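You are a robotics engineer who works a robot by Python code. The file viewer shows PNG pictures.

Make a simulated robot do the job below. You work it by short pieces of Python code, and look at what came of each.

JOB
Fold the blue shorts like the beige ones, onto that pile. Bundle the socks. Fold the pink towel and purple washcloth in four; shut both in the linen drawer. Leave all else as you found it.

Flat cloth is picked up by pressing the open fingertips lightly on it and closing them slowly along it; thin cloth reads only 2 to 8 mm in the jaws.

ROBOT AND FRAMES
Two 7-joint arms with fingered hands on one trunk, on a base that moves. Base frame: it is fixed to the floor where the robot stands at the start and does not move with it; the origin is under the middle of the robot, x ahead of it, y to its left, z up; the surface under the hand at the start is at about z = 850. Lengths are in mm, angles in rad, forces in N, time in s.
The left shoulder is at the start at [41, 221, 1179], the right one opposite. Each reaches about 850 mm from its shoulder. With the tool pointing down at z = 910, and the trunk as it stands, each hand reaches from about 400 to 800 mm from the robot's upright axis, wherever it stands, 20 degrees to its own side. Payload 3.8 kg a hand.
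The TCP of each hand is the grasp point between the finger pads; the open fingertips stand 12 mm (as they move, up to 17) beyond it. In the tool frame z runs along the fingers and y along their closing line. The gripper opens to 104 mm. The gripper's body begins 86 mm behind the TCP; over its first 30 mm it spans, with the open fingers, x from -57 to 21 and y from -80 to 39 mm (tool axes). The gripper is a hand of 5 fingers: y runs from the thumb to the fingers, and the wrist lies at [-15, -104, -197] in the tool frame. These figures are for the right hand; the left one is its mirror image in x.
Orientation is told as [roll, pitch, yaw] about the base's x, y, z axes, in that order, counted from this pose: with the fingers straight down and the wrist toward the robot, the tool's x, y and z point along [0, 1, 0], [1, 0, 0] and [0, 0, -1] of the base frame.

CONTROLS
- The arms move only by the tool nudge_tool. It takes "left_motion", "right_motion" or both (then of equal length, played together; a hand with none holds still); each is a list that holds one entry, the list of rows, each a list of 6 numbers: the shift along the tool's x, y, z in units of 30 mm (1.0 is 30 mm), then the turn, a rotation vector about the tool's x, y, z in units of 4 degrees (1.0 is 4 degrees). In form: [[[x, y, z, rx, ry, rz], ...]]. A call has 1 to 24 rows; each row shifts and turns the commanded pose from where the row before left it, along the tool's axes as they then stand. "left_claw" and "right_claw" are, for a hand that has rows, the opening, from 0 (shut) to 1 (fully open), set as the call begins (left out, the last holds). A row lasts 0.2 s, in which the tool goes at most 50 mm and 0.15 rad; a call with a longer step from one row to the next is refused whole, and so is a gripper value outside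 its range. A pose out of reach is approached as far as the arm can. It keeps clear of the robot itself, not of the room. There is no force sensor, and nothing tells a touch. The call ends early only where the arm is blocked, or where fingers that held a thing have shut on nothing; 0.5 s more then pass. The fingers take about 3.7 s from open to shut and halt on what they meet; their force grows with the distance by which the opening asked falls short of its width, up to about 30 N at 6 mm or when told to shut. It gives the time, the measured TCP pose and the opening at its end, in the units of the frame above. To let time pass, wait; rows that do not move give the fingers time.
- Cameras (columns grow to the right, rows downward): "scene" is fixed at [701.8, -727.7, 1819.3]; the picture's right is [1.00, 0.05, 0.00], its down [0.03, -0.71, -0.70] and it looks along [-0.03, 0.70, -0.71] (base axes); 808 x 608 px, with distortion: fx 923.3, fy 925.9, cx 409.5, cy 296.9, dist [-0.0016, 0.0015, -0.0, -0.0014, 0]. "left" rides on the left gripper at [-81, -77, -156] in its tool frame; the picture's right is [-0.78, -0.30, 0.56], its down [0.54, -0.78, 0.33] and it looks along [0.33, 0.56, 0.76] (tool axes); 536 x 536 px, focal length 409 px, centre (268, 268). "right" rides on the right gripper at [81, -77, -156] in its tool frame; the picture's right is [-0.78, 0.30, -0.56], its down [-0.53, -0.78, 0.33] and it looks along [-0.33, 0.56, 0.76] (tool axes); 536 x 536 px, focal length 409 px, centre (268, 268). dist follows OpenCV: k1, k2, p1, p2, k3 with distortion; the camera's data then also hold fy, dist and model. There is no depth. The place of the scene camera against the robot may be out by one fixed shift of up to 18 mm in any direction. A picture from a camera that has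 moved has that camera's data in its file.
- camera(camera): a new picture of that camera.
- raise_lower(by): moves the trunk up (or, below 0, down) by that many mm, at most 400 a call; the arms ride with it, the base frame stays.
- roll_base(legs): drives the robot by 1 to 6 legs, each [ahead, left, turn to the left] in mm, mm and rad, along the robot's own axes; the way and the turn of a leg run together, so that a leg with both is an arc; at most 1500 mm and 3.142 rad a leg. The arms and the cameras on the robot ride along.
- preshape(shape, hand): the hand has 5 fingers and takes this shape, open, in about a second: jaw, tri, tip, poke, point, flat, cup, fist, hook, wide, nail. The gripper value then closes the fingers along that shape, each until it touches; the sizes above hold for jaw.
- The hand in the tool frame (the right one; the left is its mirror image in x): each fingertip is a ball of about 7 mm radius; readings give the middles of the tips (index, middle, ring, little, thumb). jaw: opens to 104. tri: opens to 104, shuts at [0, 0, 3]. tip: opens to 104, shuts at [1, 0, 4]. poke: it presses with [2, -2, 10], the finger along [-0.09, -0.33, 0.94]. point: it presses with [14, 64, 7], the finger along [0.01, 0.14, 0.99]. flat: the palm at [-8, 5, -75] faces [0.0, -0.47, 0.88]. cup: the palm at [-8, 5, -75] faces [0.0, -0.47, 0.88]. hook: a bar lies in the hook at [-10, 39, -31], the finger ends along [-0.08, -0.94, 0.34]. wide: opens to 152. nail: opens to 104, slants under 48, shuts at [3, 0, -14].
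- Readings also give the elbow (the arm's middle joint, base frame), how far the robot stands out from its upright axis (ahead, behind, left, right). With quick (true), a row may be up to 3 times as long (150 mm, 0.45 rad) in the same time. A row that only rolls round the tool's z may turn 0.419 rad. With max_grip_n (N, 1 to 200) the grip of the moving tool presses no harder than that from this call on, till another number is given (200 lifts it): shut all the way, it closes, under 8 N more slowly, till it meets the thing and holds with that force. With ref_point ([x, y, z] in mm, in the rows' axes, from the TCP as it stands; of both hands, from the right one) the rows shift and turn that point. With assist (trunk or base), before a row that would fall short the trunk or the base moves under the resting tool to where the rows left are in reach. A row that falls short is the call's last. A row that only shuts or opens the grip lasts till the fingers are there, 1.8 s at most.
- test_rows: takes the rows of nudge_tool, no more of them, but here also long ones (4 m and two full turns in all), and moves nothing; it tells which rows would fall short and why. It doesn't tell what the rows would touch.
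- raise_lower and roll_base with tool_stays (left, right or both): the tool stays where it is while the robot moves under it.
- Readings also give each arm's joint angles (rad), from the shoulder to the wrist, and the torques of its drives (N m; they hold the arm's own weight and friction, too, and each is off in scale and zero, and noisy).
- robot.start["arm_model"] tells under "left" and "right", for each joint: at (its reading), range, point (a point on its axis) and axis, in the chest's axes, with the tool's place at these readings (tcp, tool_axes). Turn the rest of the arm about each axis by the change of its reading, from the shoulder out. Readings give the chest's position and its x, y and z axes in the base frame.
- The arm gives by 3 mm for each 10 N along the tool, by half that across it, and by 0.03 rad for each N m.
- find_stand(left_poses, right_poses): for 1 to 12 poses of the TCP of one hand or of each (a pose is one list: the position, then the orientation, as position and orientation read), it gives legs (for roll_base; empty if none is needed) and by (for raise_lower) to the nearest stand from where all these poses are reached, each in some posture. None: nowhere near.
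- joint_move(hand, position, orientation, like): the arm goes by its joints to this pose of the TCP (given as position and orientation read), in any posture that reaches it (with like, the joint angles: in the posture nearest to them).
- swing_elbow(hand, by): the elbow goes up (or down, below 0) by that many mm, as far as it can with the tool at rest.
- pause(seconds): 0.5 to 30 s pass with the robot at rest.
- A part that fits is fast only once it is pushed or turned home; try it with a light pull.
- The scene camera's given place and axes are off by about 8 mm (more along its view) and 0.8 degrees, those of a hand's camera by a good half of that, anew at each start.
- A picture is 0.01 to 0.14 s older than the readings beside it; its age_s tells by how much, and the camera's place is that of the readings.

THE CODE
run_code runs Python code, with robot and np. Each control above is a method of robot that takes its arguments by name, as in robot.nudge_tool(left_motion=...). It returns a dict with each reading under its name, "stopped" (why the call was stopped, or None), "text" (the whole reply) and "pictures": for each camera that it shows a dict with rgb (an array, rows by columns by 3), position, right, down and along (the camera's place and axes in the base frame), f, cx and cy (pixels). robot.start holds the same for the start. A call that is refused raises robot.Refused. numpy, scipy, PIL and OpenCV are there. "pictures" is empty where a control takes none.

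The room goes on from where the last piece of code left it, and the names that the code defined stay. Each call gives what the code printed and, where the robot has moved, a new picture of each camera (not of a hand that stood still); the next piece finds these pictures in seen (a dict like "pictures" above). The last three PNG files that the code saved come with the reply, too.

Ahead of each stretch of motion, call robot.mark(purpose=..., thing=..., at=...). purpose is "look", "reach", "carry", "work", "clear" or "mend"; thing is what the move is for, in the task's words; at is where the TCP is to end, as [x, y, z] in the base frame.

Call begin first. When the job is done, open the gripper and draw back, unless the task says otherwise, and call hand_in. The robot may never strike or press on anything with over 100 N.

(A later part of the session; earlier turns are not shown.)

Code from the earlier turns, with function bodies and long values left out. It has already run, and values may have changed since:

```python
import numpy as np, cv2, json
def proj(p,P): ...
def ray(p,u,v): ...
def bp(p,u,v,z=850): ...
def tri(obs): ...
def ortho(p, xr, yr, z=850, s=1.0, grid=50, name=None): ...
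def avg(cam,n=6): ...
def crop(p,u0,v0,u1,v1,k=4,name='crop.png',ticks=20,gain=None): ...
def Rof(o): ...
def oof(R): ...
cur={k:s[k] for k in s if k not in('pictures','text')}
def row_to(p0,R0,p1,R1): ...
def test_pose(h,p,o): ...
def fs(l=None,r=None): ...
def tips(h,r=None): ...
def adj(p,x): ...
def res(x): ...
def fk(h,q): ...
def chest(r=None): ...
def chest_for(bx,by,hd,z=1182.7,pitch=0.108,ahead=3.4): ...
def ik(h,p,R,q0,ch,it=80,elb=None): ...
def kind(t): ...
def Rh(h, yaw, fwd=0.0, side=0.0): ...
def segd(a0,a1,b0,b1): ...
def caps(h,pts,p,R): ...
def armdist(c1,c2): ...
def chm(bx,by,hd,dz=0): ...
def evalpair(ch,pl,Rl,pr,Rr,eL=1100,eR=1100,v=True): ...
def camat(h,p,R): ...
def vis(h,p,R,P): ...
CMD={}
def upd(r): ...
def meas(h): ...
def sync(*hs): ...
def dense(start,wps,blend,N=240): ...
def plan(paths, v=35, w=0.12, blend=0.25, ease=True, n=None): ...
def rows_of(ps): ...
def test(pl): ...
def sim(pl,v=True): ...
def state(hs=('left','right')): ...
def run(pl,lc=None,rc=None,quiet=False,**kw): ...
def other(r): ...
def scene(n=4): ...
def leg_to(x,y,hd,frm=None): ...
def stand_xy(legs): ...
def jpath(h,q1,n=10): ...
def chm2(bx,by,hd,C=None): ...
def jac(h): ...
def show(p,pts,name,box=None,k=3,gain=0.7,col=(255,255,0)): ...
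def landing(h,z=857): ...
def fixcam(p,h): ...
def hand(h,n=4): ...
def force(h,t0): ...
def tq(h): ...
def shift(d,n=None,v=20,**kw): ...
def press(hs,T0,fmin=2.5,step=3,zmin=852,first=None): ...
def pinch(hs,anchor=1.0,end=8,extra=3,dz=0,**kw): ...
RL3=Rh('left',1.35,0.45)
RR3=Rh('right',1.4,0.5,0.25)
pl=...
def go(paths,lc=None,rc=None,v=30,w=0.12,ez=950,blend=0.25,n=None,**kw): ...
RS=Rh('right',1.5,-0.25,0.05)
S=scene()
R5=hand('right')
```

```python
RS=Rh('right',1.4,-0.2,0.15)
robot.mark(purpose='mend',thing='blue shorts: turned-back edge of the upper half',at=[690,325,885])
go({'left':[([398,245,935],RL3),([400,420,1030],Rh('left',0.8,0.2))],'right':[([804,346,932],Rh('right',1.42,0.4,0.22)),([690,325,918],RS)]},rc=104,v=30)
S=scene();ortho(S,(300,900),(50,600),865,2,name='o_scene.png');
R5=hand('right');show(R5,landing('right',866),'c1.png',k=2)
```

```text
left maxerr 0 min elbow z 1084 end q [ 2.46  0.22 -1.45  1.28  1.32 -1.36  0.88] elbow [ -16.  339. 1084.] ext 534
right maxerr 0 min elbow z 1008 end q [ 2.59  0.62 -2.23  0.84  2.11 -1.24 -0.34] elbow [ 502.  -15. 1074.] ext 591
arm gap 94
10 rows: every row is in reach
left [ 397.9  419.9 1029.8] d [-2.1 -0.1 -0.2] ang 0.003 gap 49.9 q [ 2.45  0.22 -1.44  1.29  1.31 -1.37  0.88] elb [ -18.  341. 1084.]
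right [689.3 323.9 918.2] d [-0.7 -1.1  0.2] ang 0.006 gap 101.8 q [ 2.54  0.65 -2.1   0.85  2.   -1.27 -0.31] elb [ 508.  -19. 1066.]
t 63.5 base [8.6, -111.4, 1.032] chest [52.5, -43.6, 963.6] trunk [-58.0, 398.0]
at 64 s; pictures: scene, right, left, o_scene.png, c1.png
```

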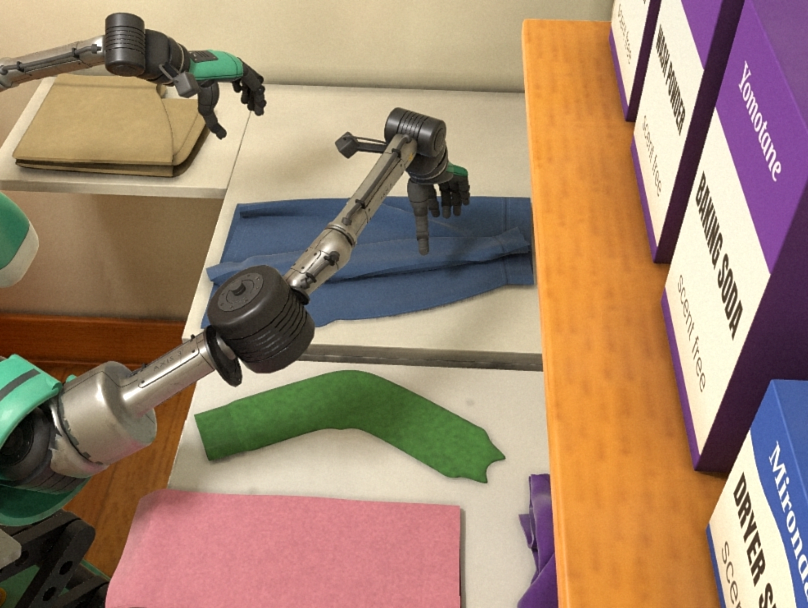

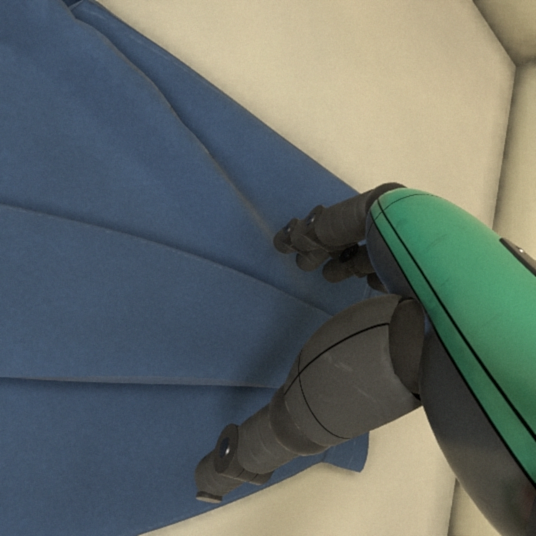

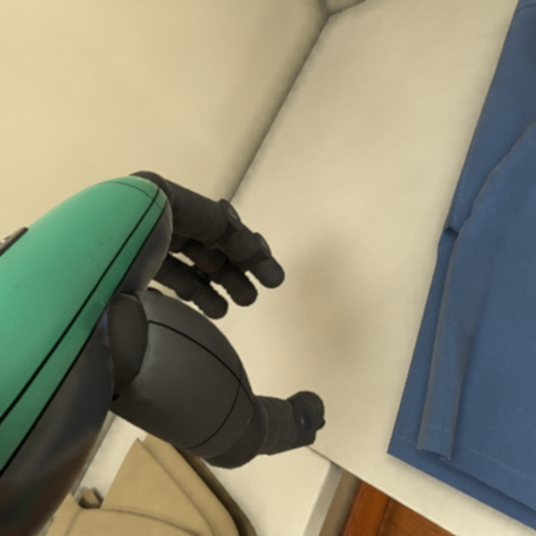

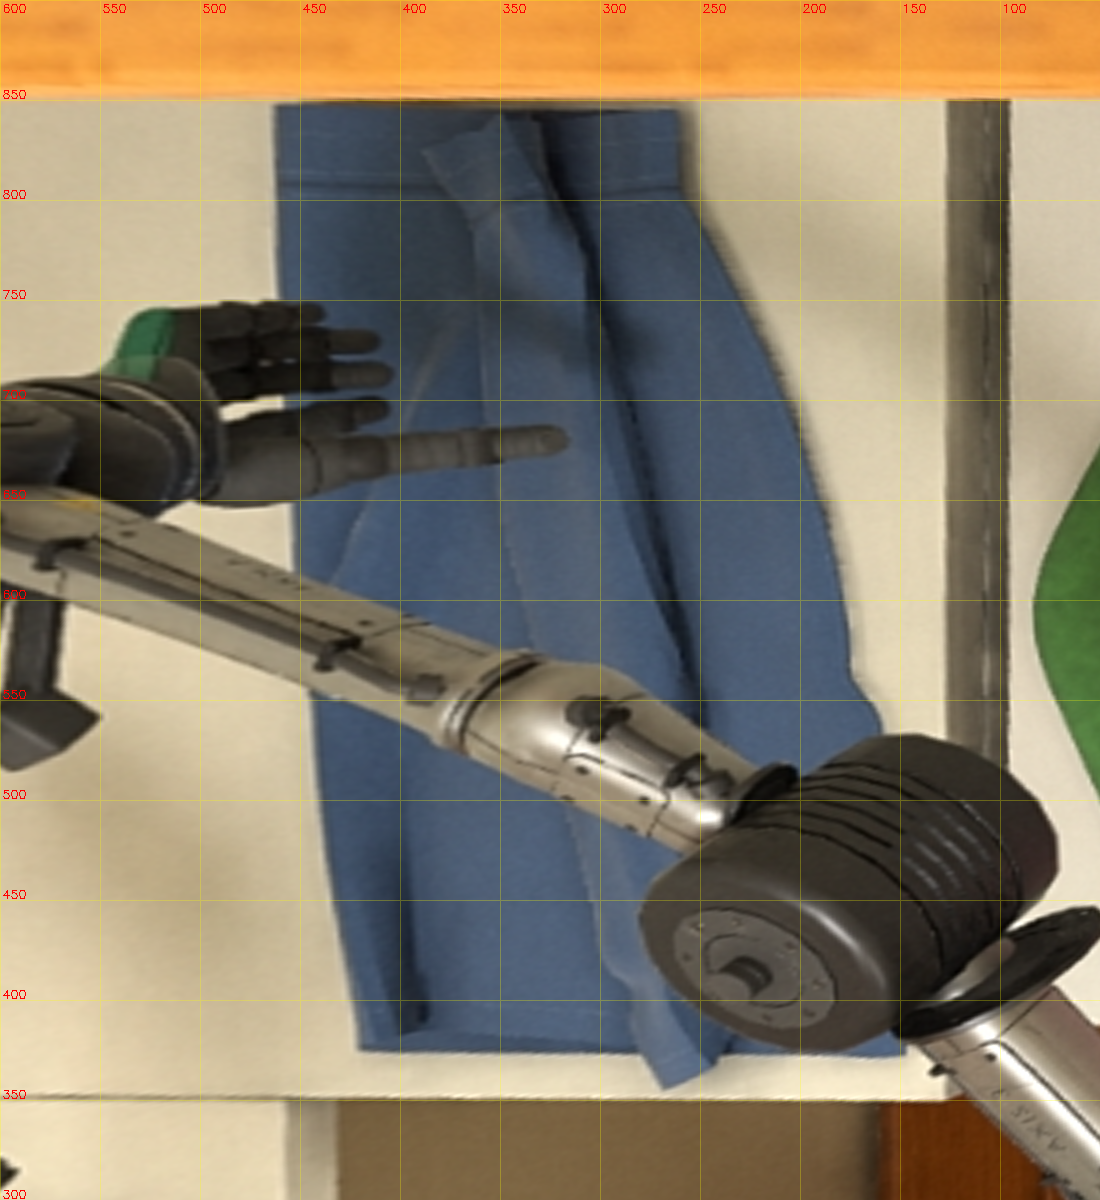

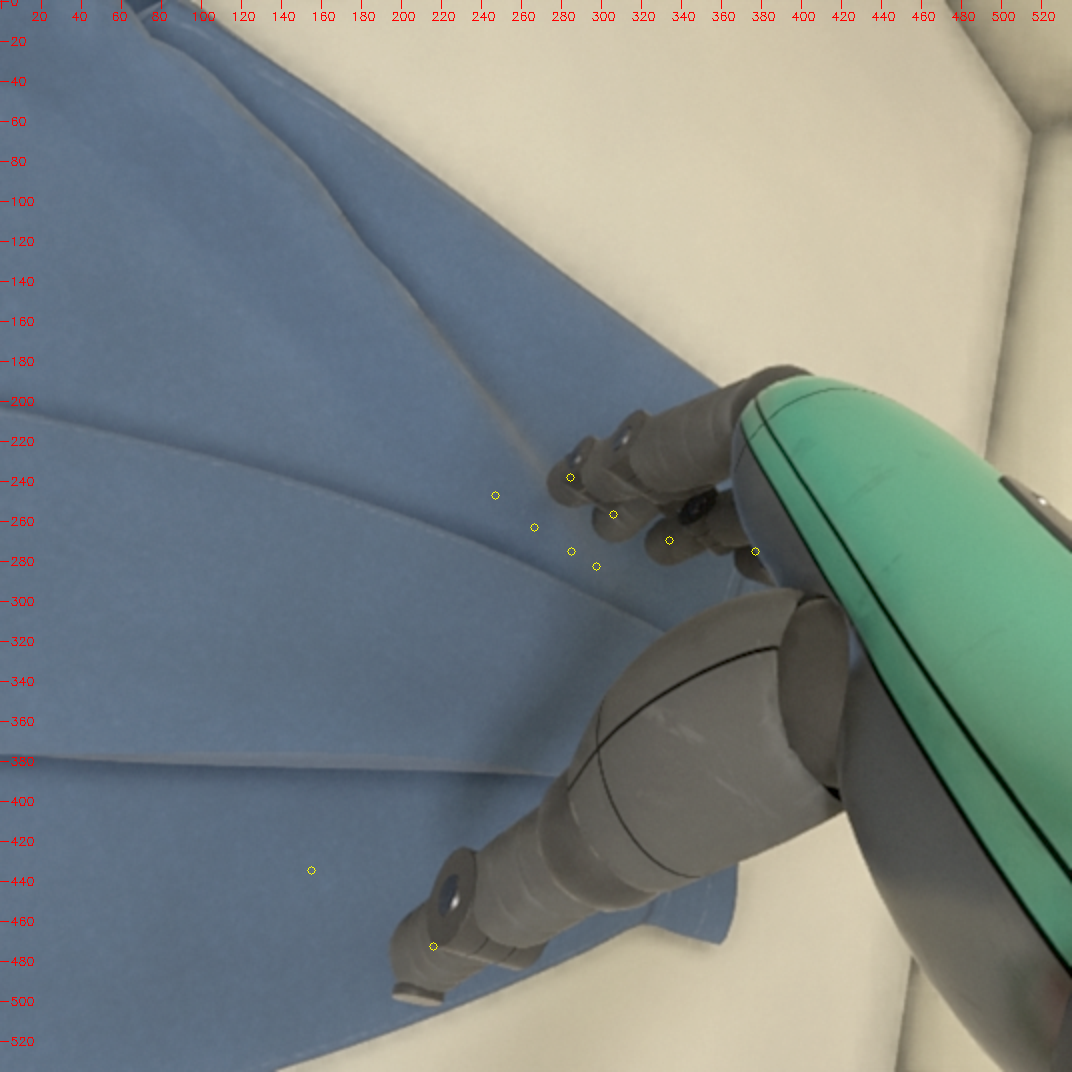

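```python
def low(h): return tips(h)[:,2].min()-7
print(tips('right').round(1),low('right'))
shift({'right':[0,2,-(low('right')-868)]},v=15)
T0={'right':tq('right')}
press(['right'],T0,fmin=1.8,first=5,zmin=CMD['right'][0][2]-20)
print(low('right'))
```

```text
[[693.1 381.  903.2]
 [710.4 378.4 903.5]
 [726.8 377.5 910.3]
 [738.1 377.3 931.9]
 [679.2 266.6 928.5]] 896.1501534169993
right [689.  326.1 890.1] d [-1.  -0.9  0.3] ang 0.007 gap 101.8 q [ 2.5   0.69 -2.09  0.92  1.97 -1.22 -0.28] elb [ 515.  -24. 1056.]
t 64.4 base [8.6, -111.4, 1.032] chest [52.5, -43.6, 963.6] trunk [-58.0, 398.0]
right z 884.8 F [ 0.4  0.3 -0.2] dz 0.5 [2.7 4.8 1.3]
right z 881.8 F [-0.2 -1.3  0.7] dz 0.6 [2.7 4.8 1.3]
right z 878.8 F [ 0.2 -0.2  2.6] dz 1.7 [2.7 4.8 1.3]
858.735120113469
at 66 s; pictures: scene, right
```

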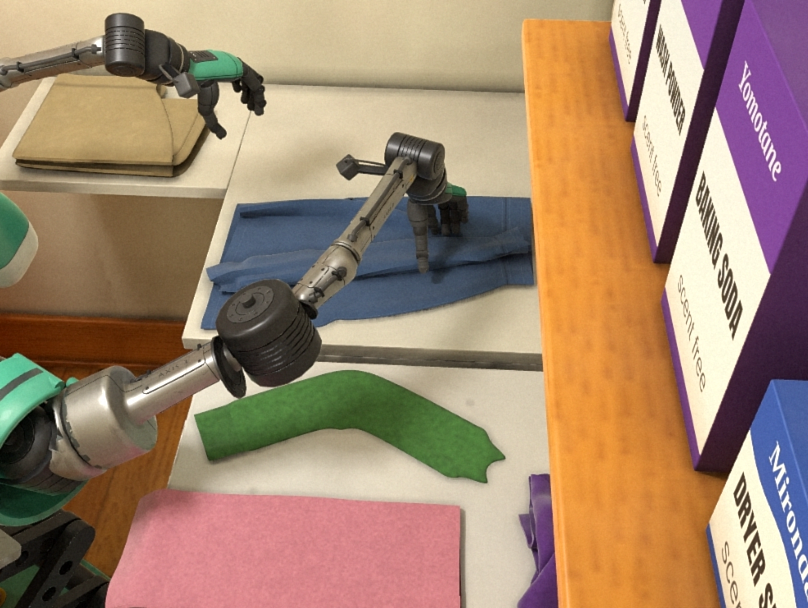

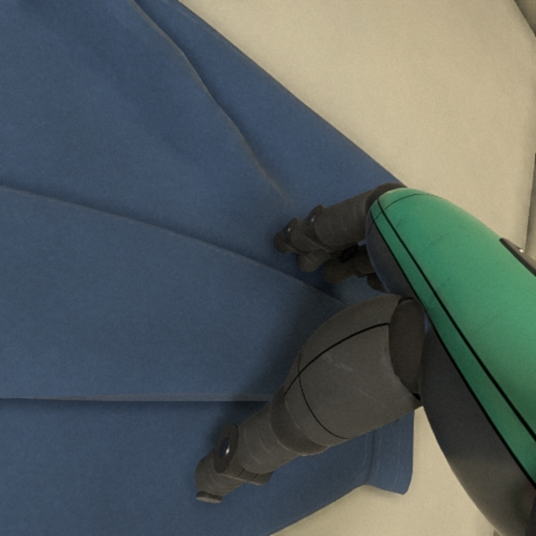

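```python
p=CMD['right'][0]
robot.mark(purpose='mend',thing='blue shorts: stroke out the turned-back edge',at=[715,165,884])
go({'right':[(p+[0,-4,3.5],RS),(p+[10,-60,3.5],RS)]},v=12)
print(force('right',T0['right']))
S=scene();ortho(S,(300,900),(50,600),865,2,name='o_scene.png');
```

```text
right maxerr 0 min elbow z 1052 end q [ 2.6   0.9  -2.13  1.16  1.9  -1.21 -0.25] elbow [ 532.  -86. 1052.] ext 551
7 rows: every row is in reach
right [699.4 266.4 882.8] d [-0.6 -0.6  0.5] ang 0.006 gap 96.5 q [ 2.59  0.92 -2.1   1.17  1.87 -1.22 -0.24] elb [ 534.  -89. 1049.]
t 67.8 base [8.6, -111.4, 1.032] chest [52.6, -43.6, 963.6] trunk [-58.0, 398.0]
[ 0.76  -5.307  2.791]
at 68 s; pictures: scene, right, o_scene.png
```

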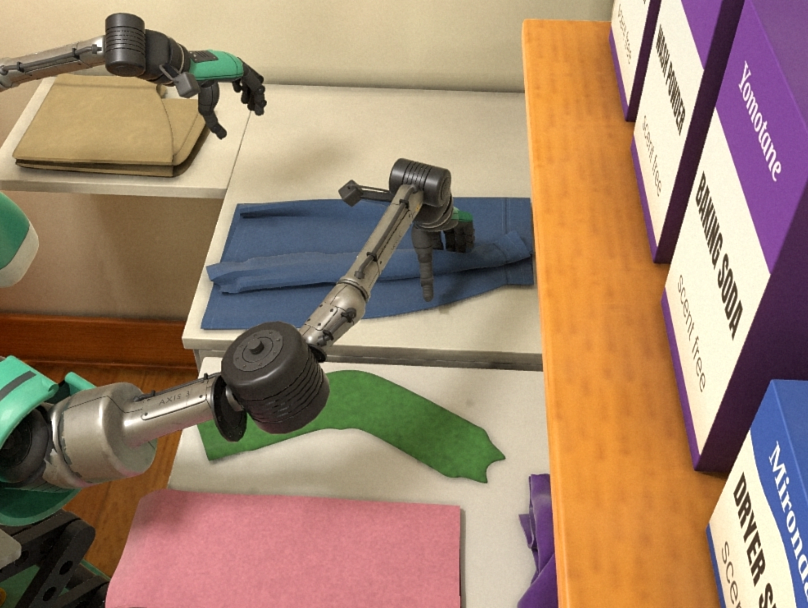

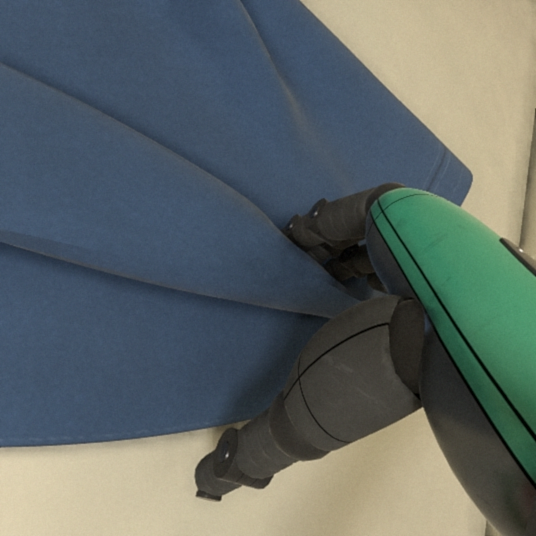

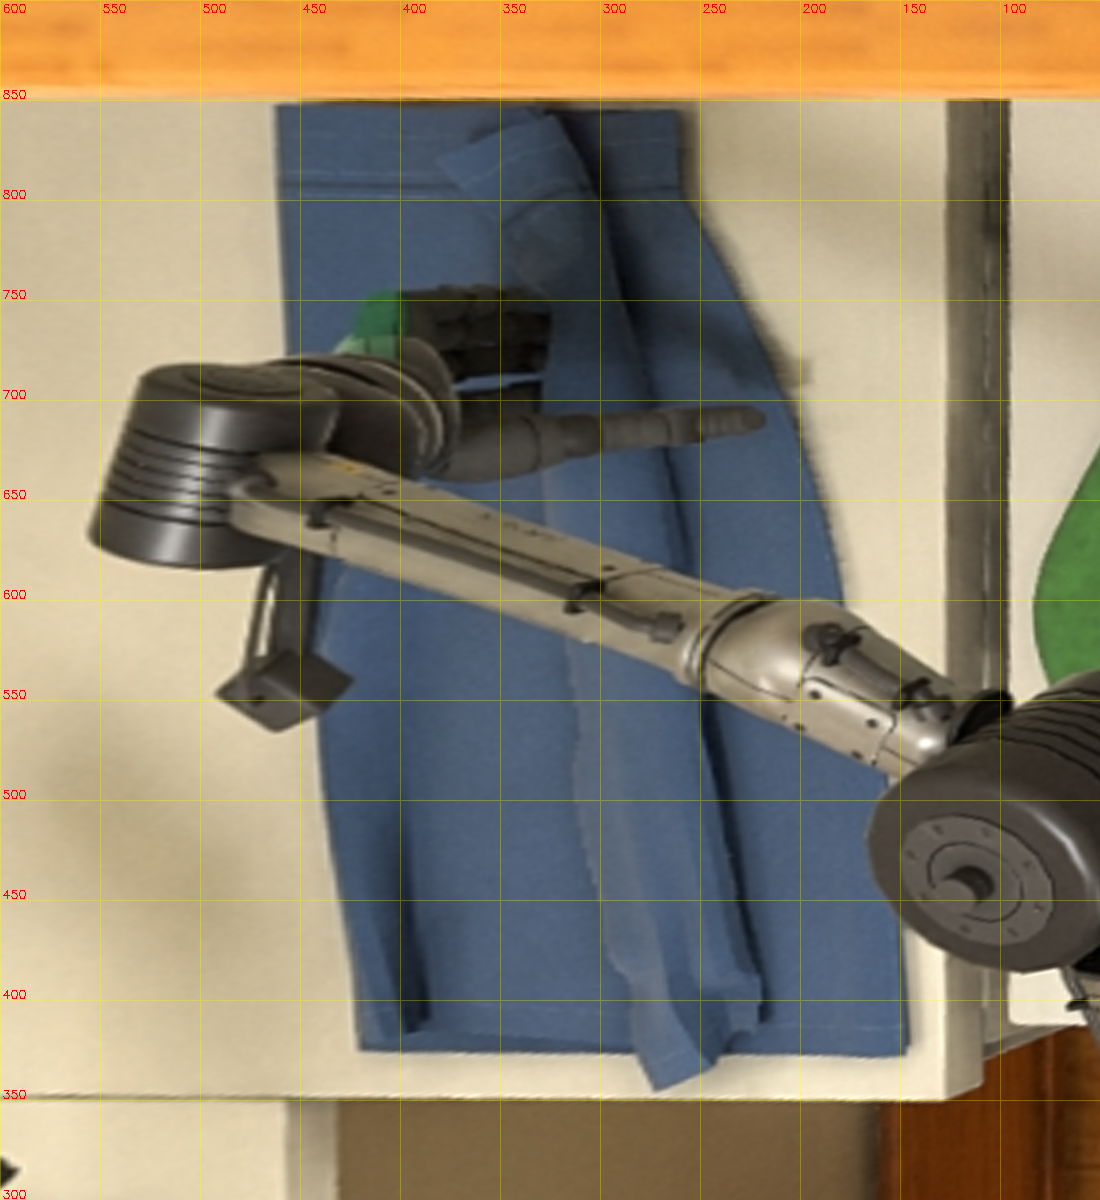

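```python
p=CMD['right'][0]
go({'right':[(p+[25,-125,1],RS)]},v=12)
S=scene();ortho(S,(300,900),(50,600),862,2,name='o_scene.png');
```

```text
right maxerr 0 min elbow z 1013 end q [ 2.79  1.29 -2.14  1.43  1.74 -1.35 -0.33] elbow [ 539. -193. 1013.] ext 508
13 rows: every row is in reach
right [724.2 140.9 884.1] d [-0.8 -1.1  0.8] ang 0.006 gap 96.5 q [ 2.63  1.32 -1.92  1.44  1.69 -1.4  -0.32] elb [ 542. -192.  999.]
t 73.0 base [8.6, -111.4, 1.032] chest [53.1, -43.4, 962.4] trunk [-58.0, 398.0]
at 73 s; pictures: scene, right, o_scene.png
```

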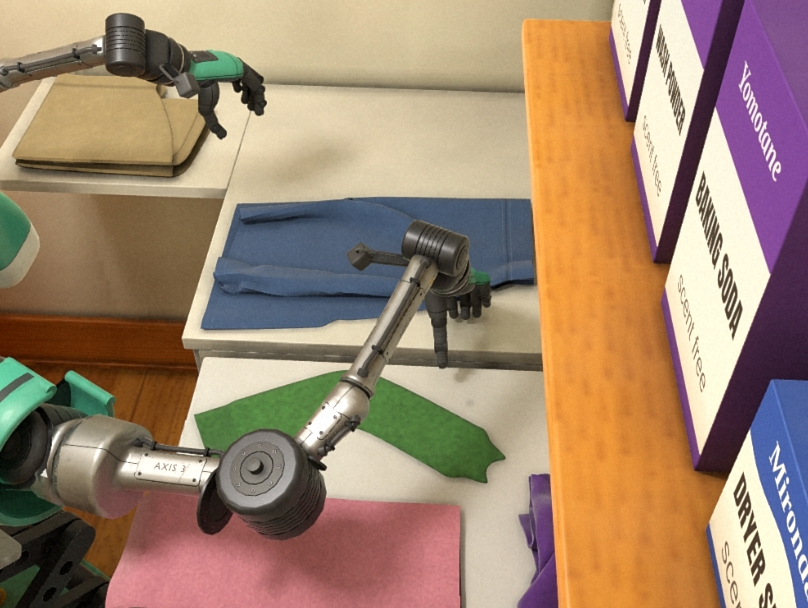

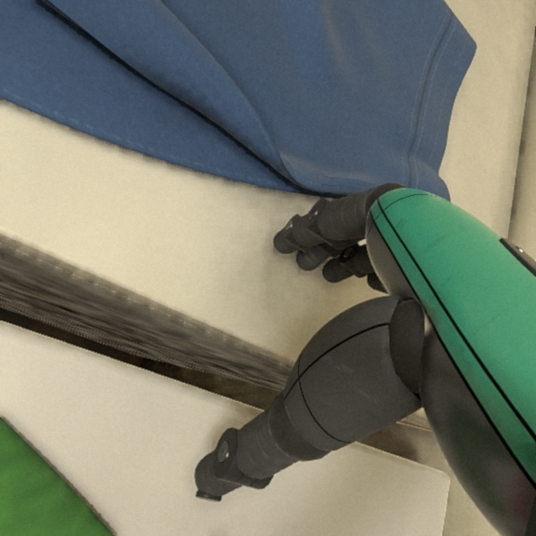

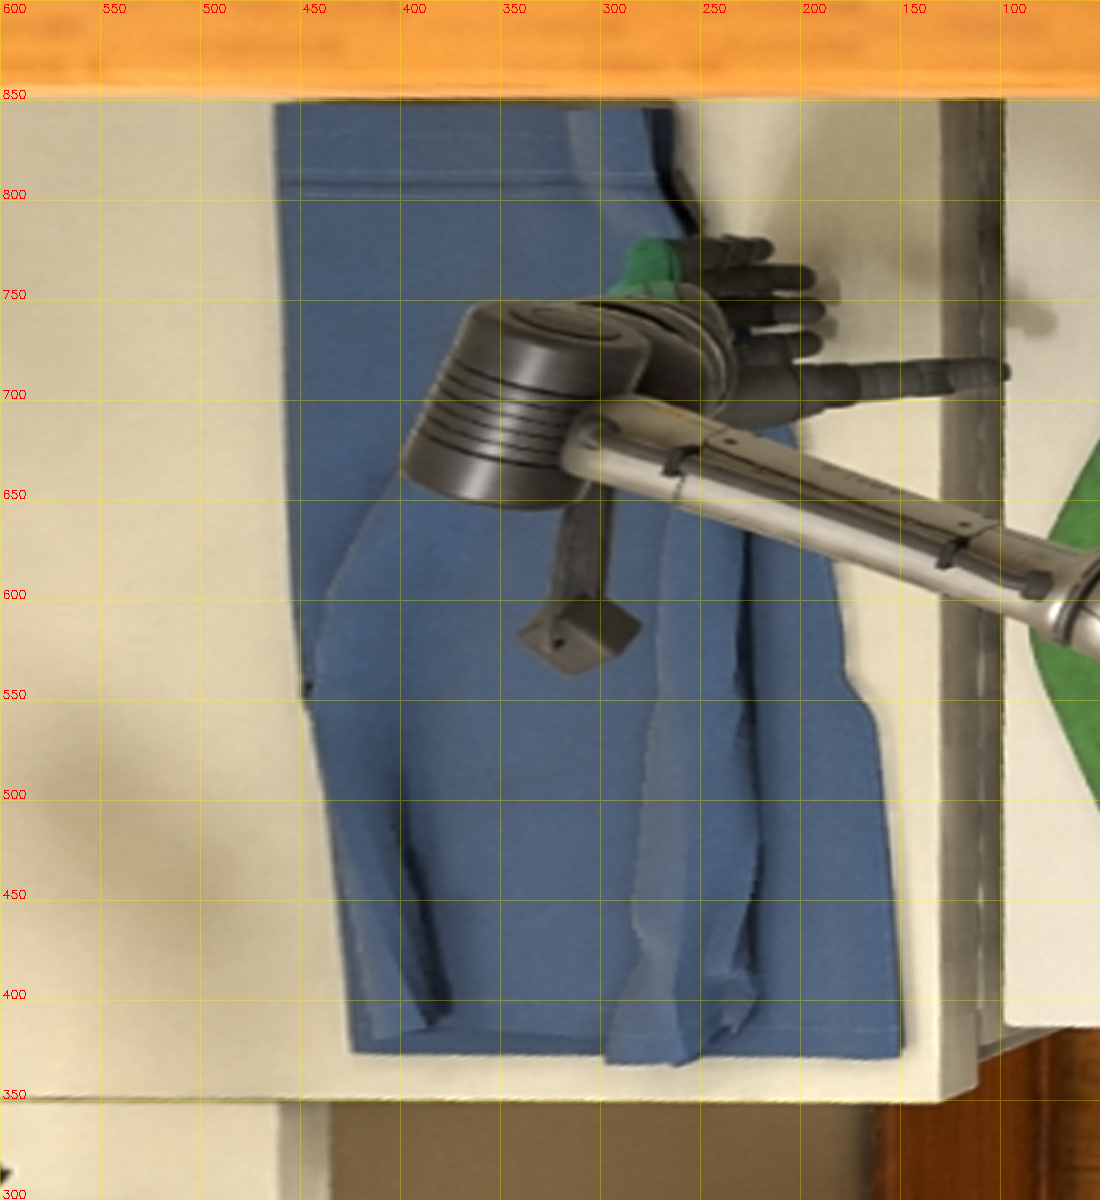

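```python
RS2=Rh('right',1.45,-0.15,0.05)
robot.mark(purpose='mend',thing='blue shorts: turned-back edge near the hem',at=[425,262,880])
p=CMD['right'][0]
go({'right':[(p+[-20,10,45],RS),([440,258,925],RS2),([422,262,895],RS2)]},v=35)
print(tips('right').round(1),low('right'))
S=scene();ortho(S,(300,900),(50,600),862,2,name='o_scene.png');
R5=hand('right');show(R5,landing('right',866),'c1.png',k=2)
```

```text
right maxerr 0 min elbow z 1000 end q [ 2.67  0.99 -1.86  2.    1.72 -1.29  0.57] elbow [ 534. -116. 1055.] ext 385
13 rows: every row is in reach
right [420.7 261.  897. ] d [-1.3 -1.   2. ] ang 0.007 gap 96.5 q [ 2.58  1.01 -1.76  2.01  1.68 -1.34  0.58] elb [ 538. -113. 1044.]
t 76.3 base [8.6, -111.4, 1.032] chest [52.8, -43.5, 963.1] trunk [-58.0, 398.0]
[[422.2 317.7 885.1]
 [438.7 317.1 884.1]
 [455.7 316.4 889.4]
 [468.9 315.1 909.8]
 [413.3 202.8 904.3]] 877.1385641004623
at 77 s; pictures: scene, right, o_scene.png, c1.png
```

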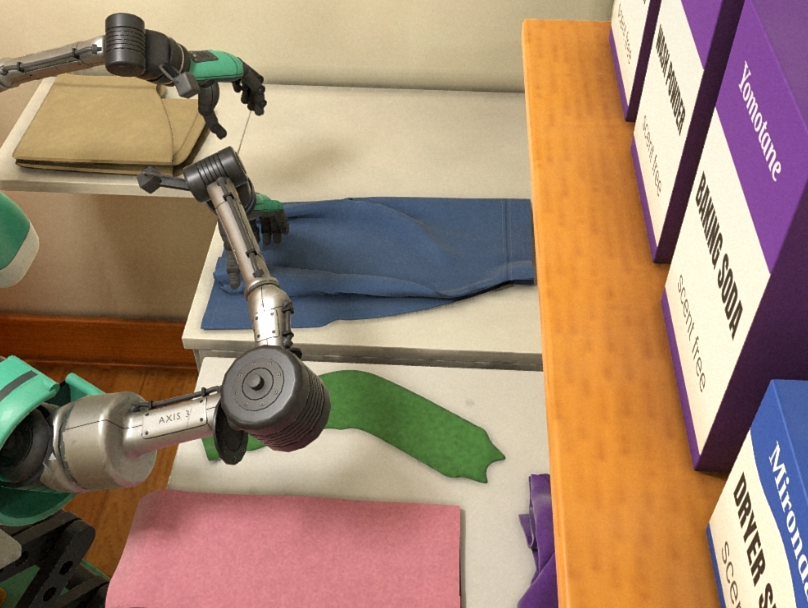

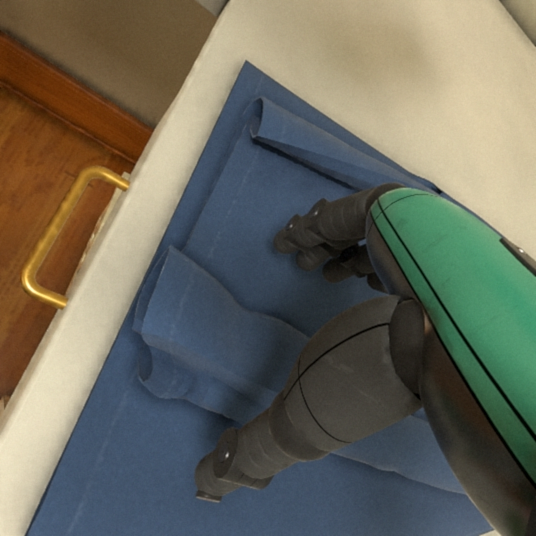

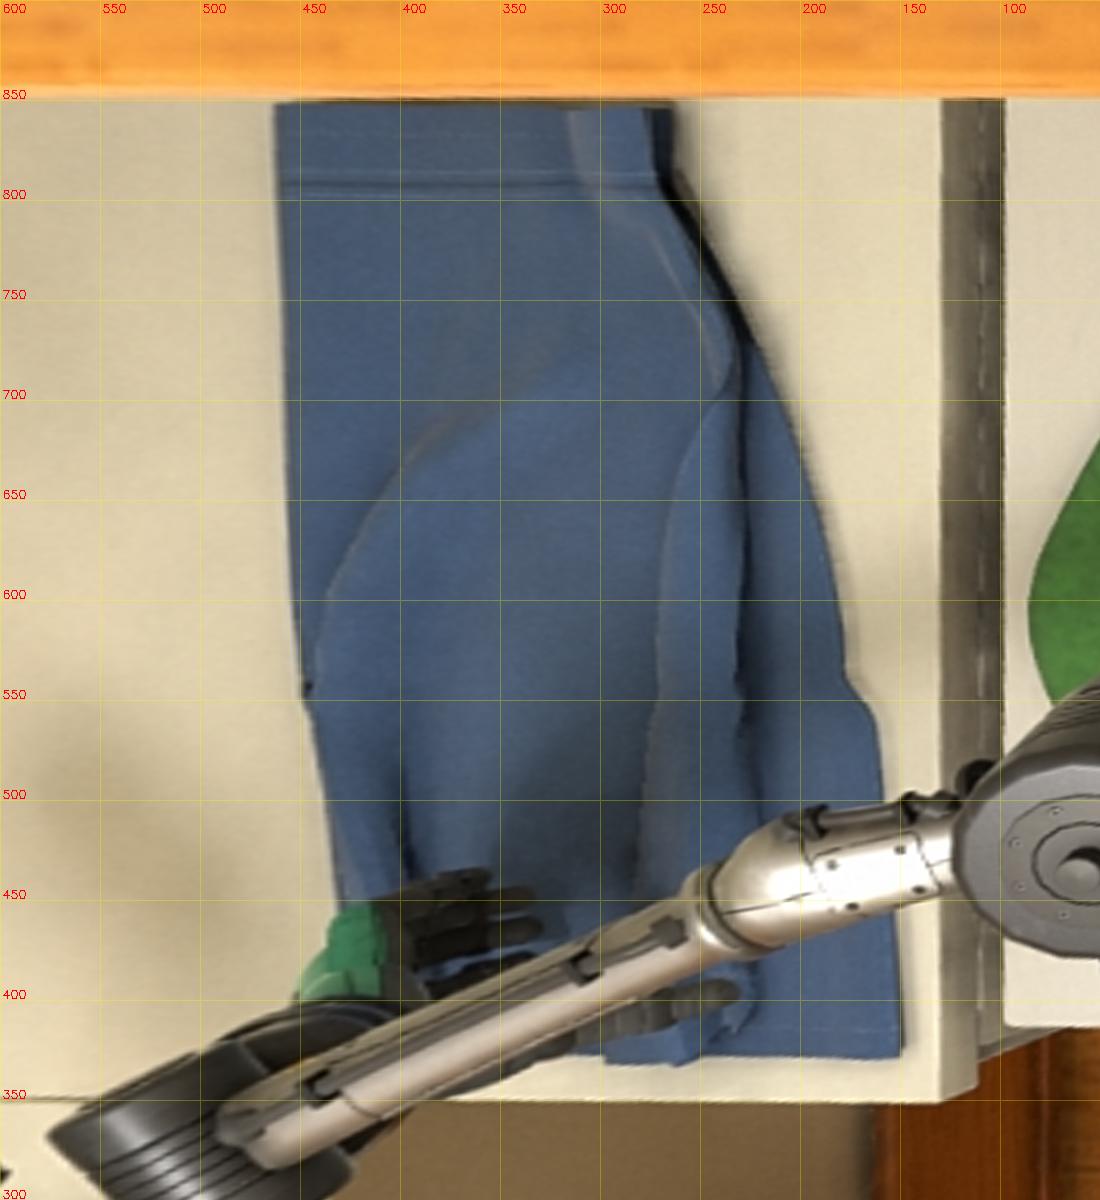

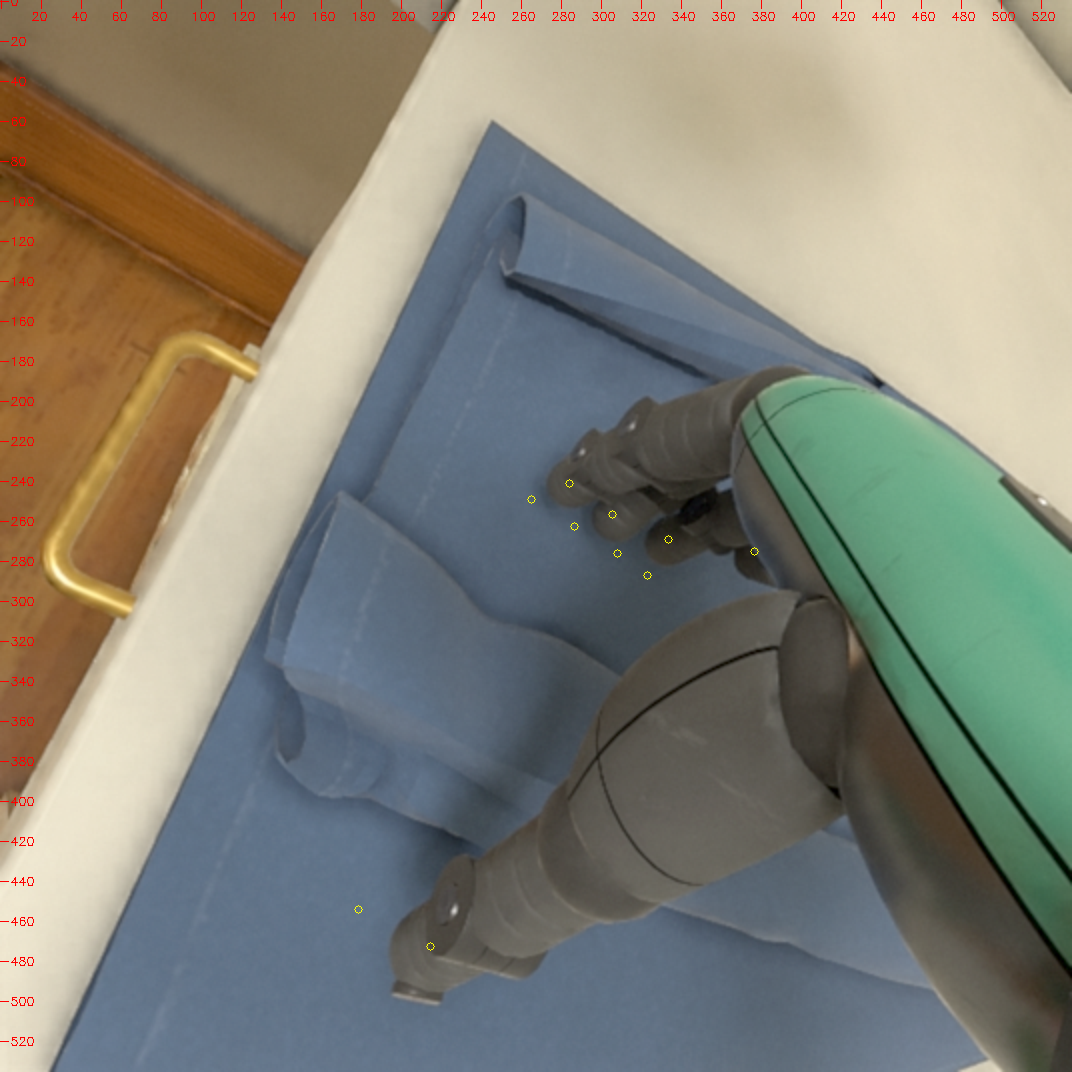

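```python
shift({'right':[0,-8,-(low('right')-865)]},v=15)
T0={'right':tq('right')}
press(['right'],T0,fmin=1.5,first=5,zmin=CMD['right'][0][2]-16)
print(low('right'))
p=CMD['right'][0]
robot.mark(purpose='mend',thing='blue shorts: stroke out the turned-back edge',at=[430,80,880])
go({'right':[(p+[0,-4,3.5],RS2),(p+[3,-110,3.5],RS2)]},v=12)
S=scene();ortho(S,(300,900),(50,600),862,2,name='o_scene.png');
```

```text
right [421.1 253.3 885.8] d [-0.9 -0.7  2.9] ang 0.007 gap 96.5 q [ 2.57  1.04 -1.76  2.05  1.66 -1.32  0.59] elb [ 541. -122. 1037.]
t 80.0 base [8.6, -111.4, 1.032] chest [52.9, -43.7, 963.1] trunk [-58.0, 398.0]
right z 877.9 F [ 0.1  1.1 -0. ] dz 2.1 [3.3 4.8 1.3]
right z 874.9 F [-0.4  1.5 -0. ] dz 2.8 [3.3 4.8 1.3]
right z 871.9 F [-0.4  1.6  3.5] dz 4.0 [3.3 4.8 1.3]
856.3388430973739
right maxerr 0 min elbow z 986 end q [ 2.64  1.43 -1.73  2.38  1.7  -1.44  0.54] elbow [ 536. -222.  986.] ext 288
11 rows: every row is in reach
right [423.9 144.  877.9] d [-1.1  0.   2.5] ang 0.007 gap 101.2 q [ 2.6   1.44 -1.68  2.38  1.7  -1.45  0.54] elb [ 536. -221.  985.]
t 84.3 base [8.6, -111.4, 1.032] chest [52.7, -43.6, 963.1] trunk [-58.0, 398.0]
at 84 s; pictures: scene, right, o_scene.png
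```

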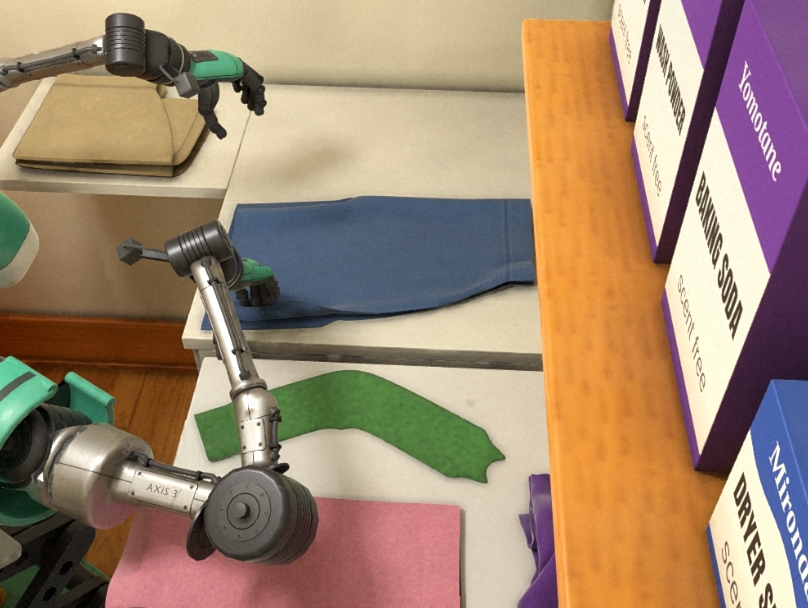

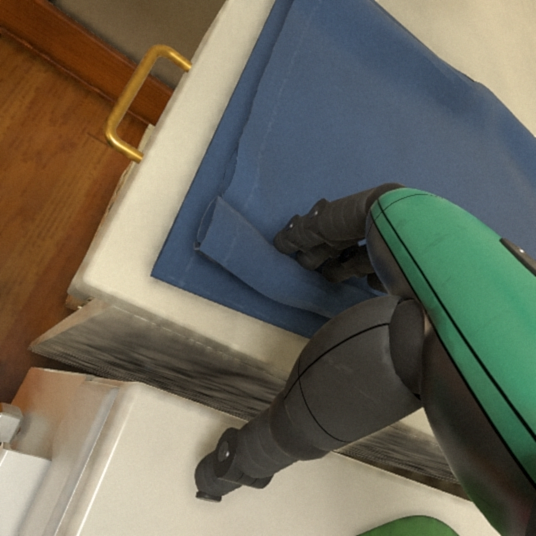

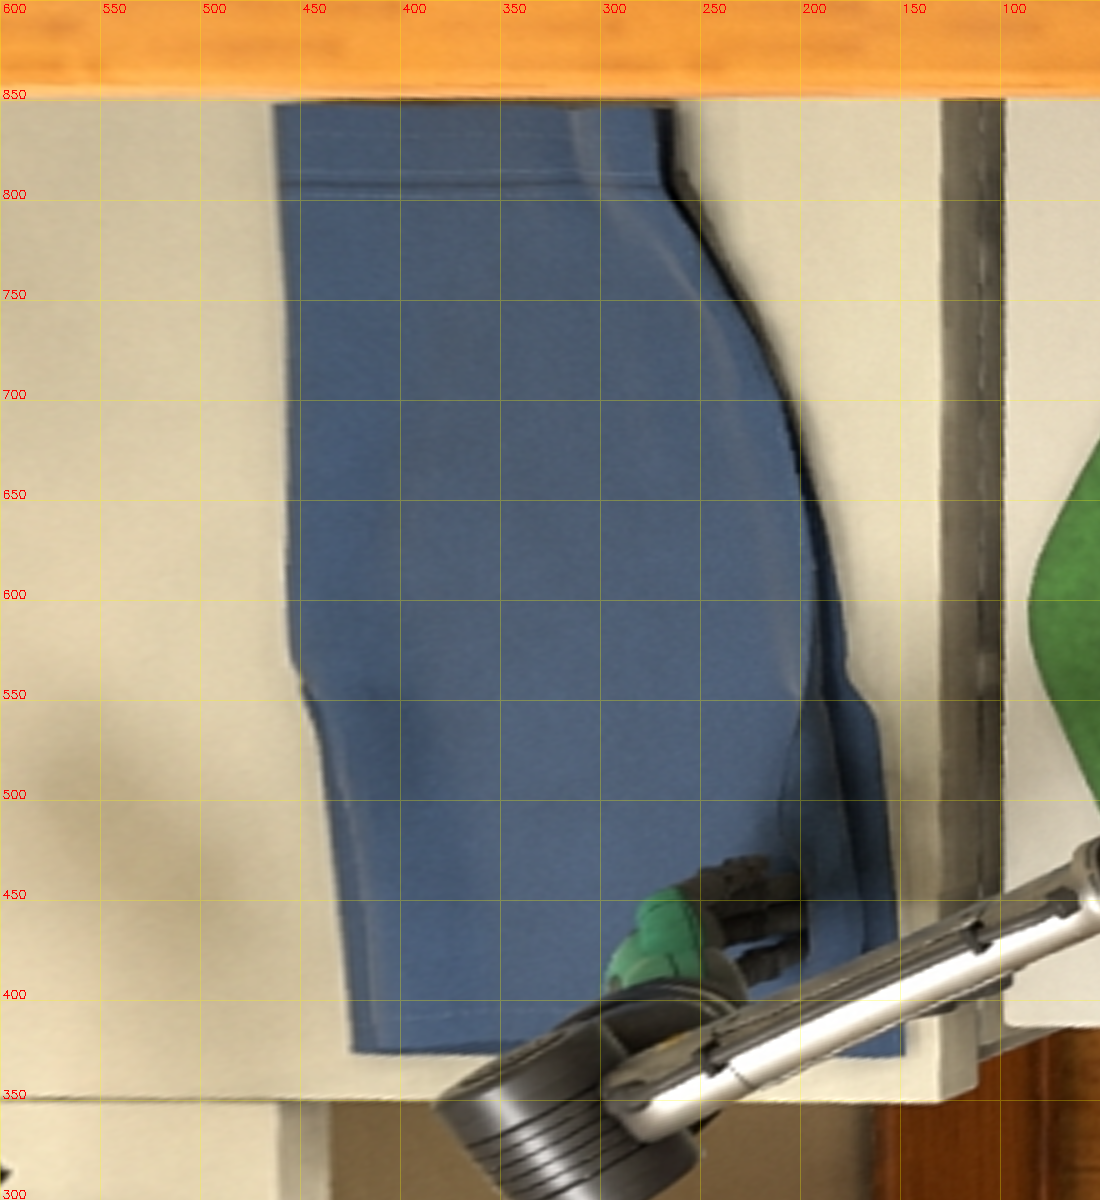

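```python
p,R=CMD['right'];tip=np.array(cur['right_fingertips'][1]);P=p+R@tip
RS3=Rh('right',1.45,-0.36,0.05)
go({'right':[(P+[8,-62,1]-RS3@tip,RS3)]},v=12,ez=945)
S=scene();ortho(S,(300,900),(50,600),862,2,name='o_scene.png');
```

```text
right maxerr 0 min elbow z 983 end q [ 2.64  1.46 -1.65  2.33  1.86 -1.7   0.47] elbow [ 533. -230.  983.] ext 300
7 rows: every row is in reach
right [432.   85.3 890. ] d [-1.5 -0.7  1.9] ang 0.005 gap 101.2 q [ 2.63  1.46 -1.62  2.33  1.87 -1.7   0.48] elb [ 533. -230.  982.]
t 86.2 base [8.6, -111.4, 1.032] chest [52.7, -43.7, 963.1] trunk [-58.0, 398.0]
at 86 s; pictures: scene, right, o_scene.png
```

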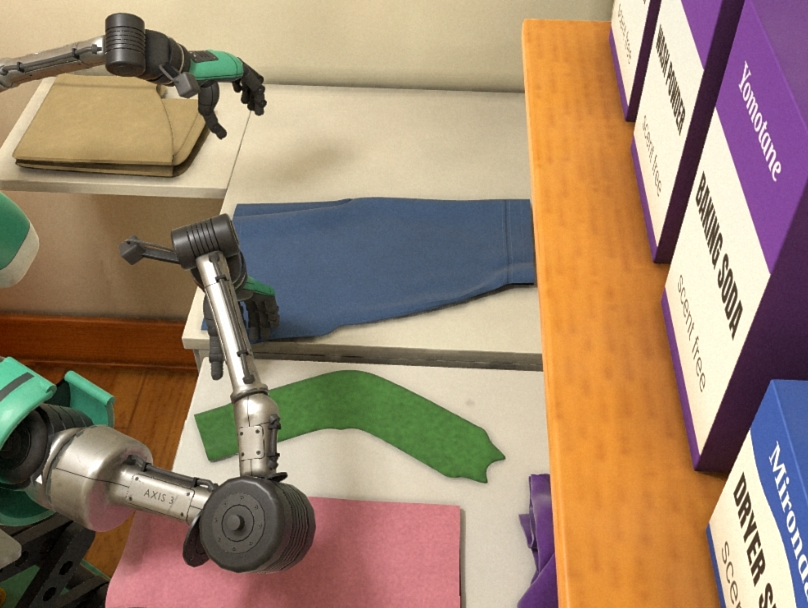

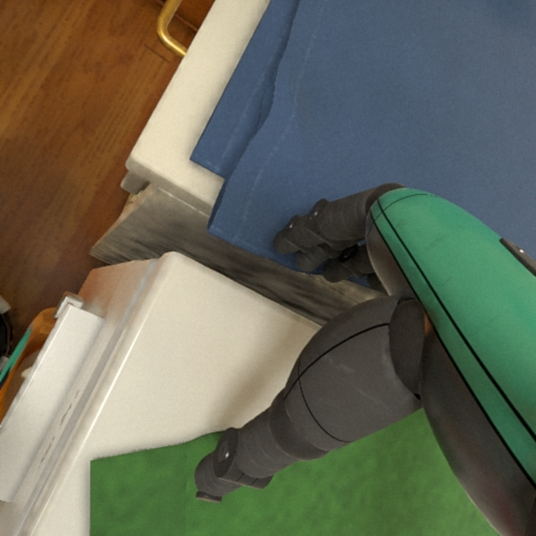

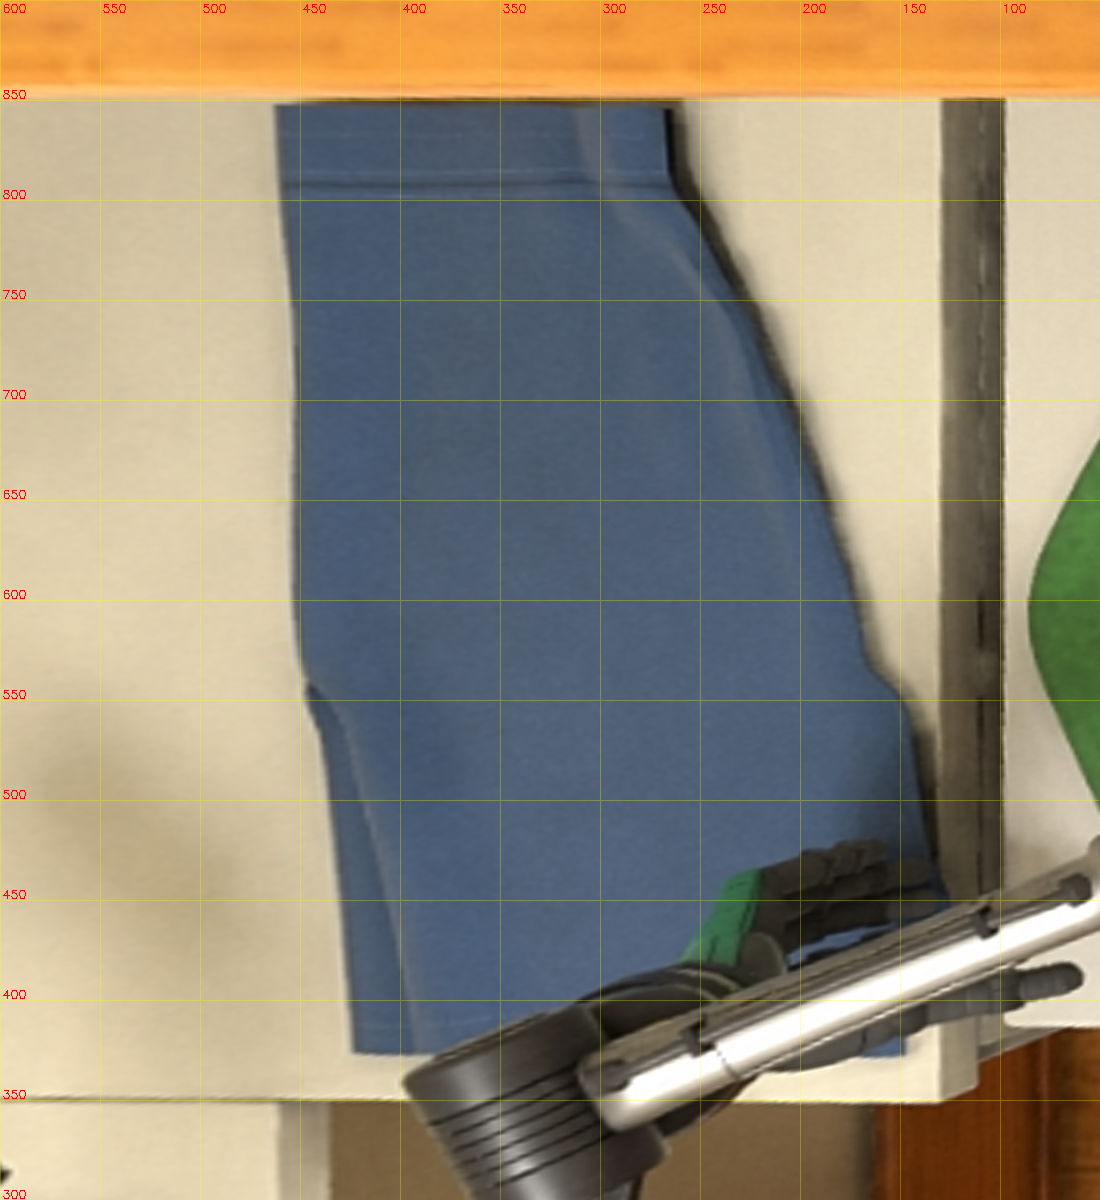

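```python
R6=hand('right',6)
crop(R6,0,130,200,536,3,'c1.png',gain=0.8);
print(R6['position'])
for uv in ((68,294),(83,300),(60,313),(104,319),(0,430),(0,500),(45,310),(0,300),(88,253),(150,184),(120,184),(90,270)):
    print(uv,[bp(R6,*uv,z)[:2].tolist() for z in (800,700,600,400,200,100)])
```

```text
[ 342.973   75.556 1059.7  ]
(68, 294) [[351.4, 66.5], [354.6, 63.0], [357.9, 59.5], [364.4, 52.5], [370.9, 45.5], [374.1, 42.0]]
(83, 300) [[360.0, 66.6], [366.6, 63.2], [373.2, 59.7], [386.3, 52.8], [399.5, 45.9], [406.0, 42.5]]
(60, 313) [[352.5, 55.2], [356.1, 47.3], [359.8, 39.4], [367.1, 23.7], [374.4, 8.0], [378.0, 0.2]]
(104, 319) [[375.3, 61.2], [387.8, 55.6], [400.3, 50.1], [425.2, 39.0], [450.1, 28.0], [462.6, 22.4]]
(0, 430) [[353.8, -11.9], [358.0, -45.5], [362.2, -79.2], [370.5, -146.5], [378.9, -213.8], [383.1, -247.4]]
(0, 500) [[370.3, -45.0], [380.8, -91.4], [391.3, -137.8], [412.3, -230.6], [433.3, -323.4], [443.8, -369.8]]
(45, 310) [[344.9, 53.7], [345.6, 45.3], [346.3, 36.9], [347.8, 20.0], [349.2, 3.2], [350.0, -5.2]]
(0, 300) [[323.1, 50.0], [315.5, 40.2], [307.8, 30.4], [292.5, 10.7], [277.2, -8.9], [269.6, -18.8]]
(88, 253) [[350.4, 92.2], [353.2, 98.6], [356.1, 105.0], [361.7, 117.9], [367.4, 130.7], [370.3, 137.1]]
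(150, 184) [[362.9, 146.9], [370.5, 174.4], [378.2, 201.9], [393.5, 256.9], [408.8, 311.9], [416.5, 339.4]]
(120, 184) [[347.7, 137.7], [349.5, 161.6], [351.3, 185.5], [355.0, 233.3], [358.6, 281.1], [360.4, 305.0]]
(90, 270) [[355.7, 83.8], [360.6, 87.0], [365.5, 90.2], [375.3, 96.5], [385.1, 102.9], [390.0, 106.0]]
at 86 s; pictures: c1.png
```

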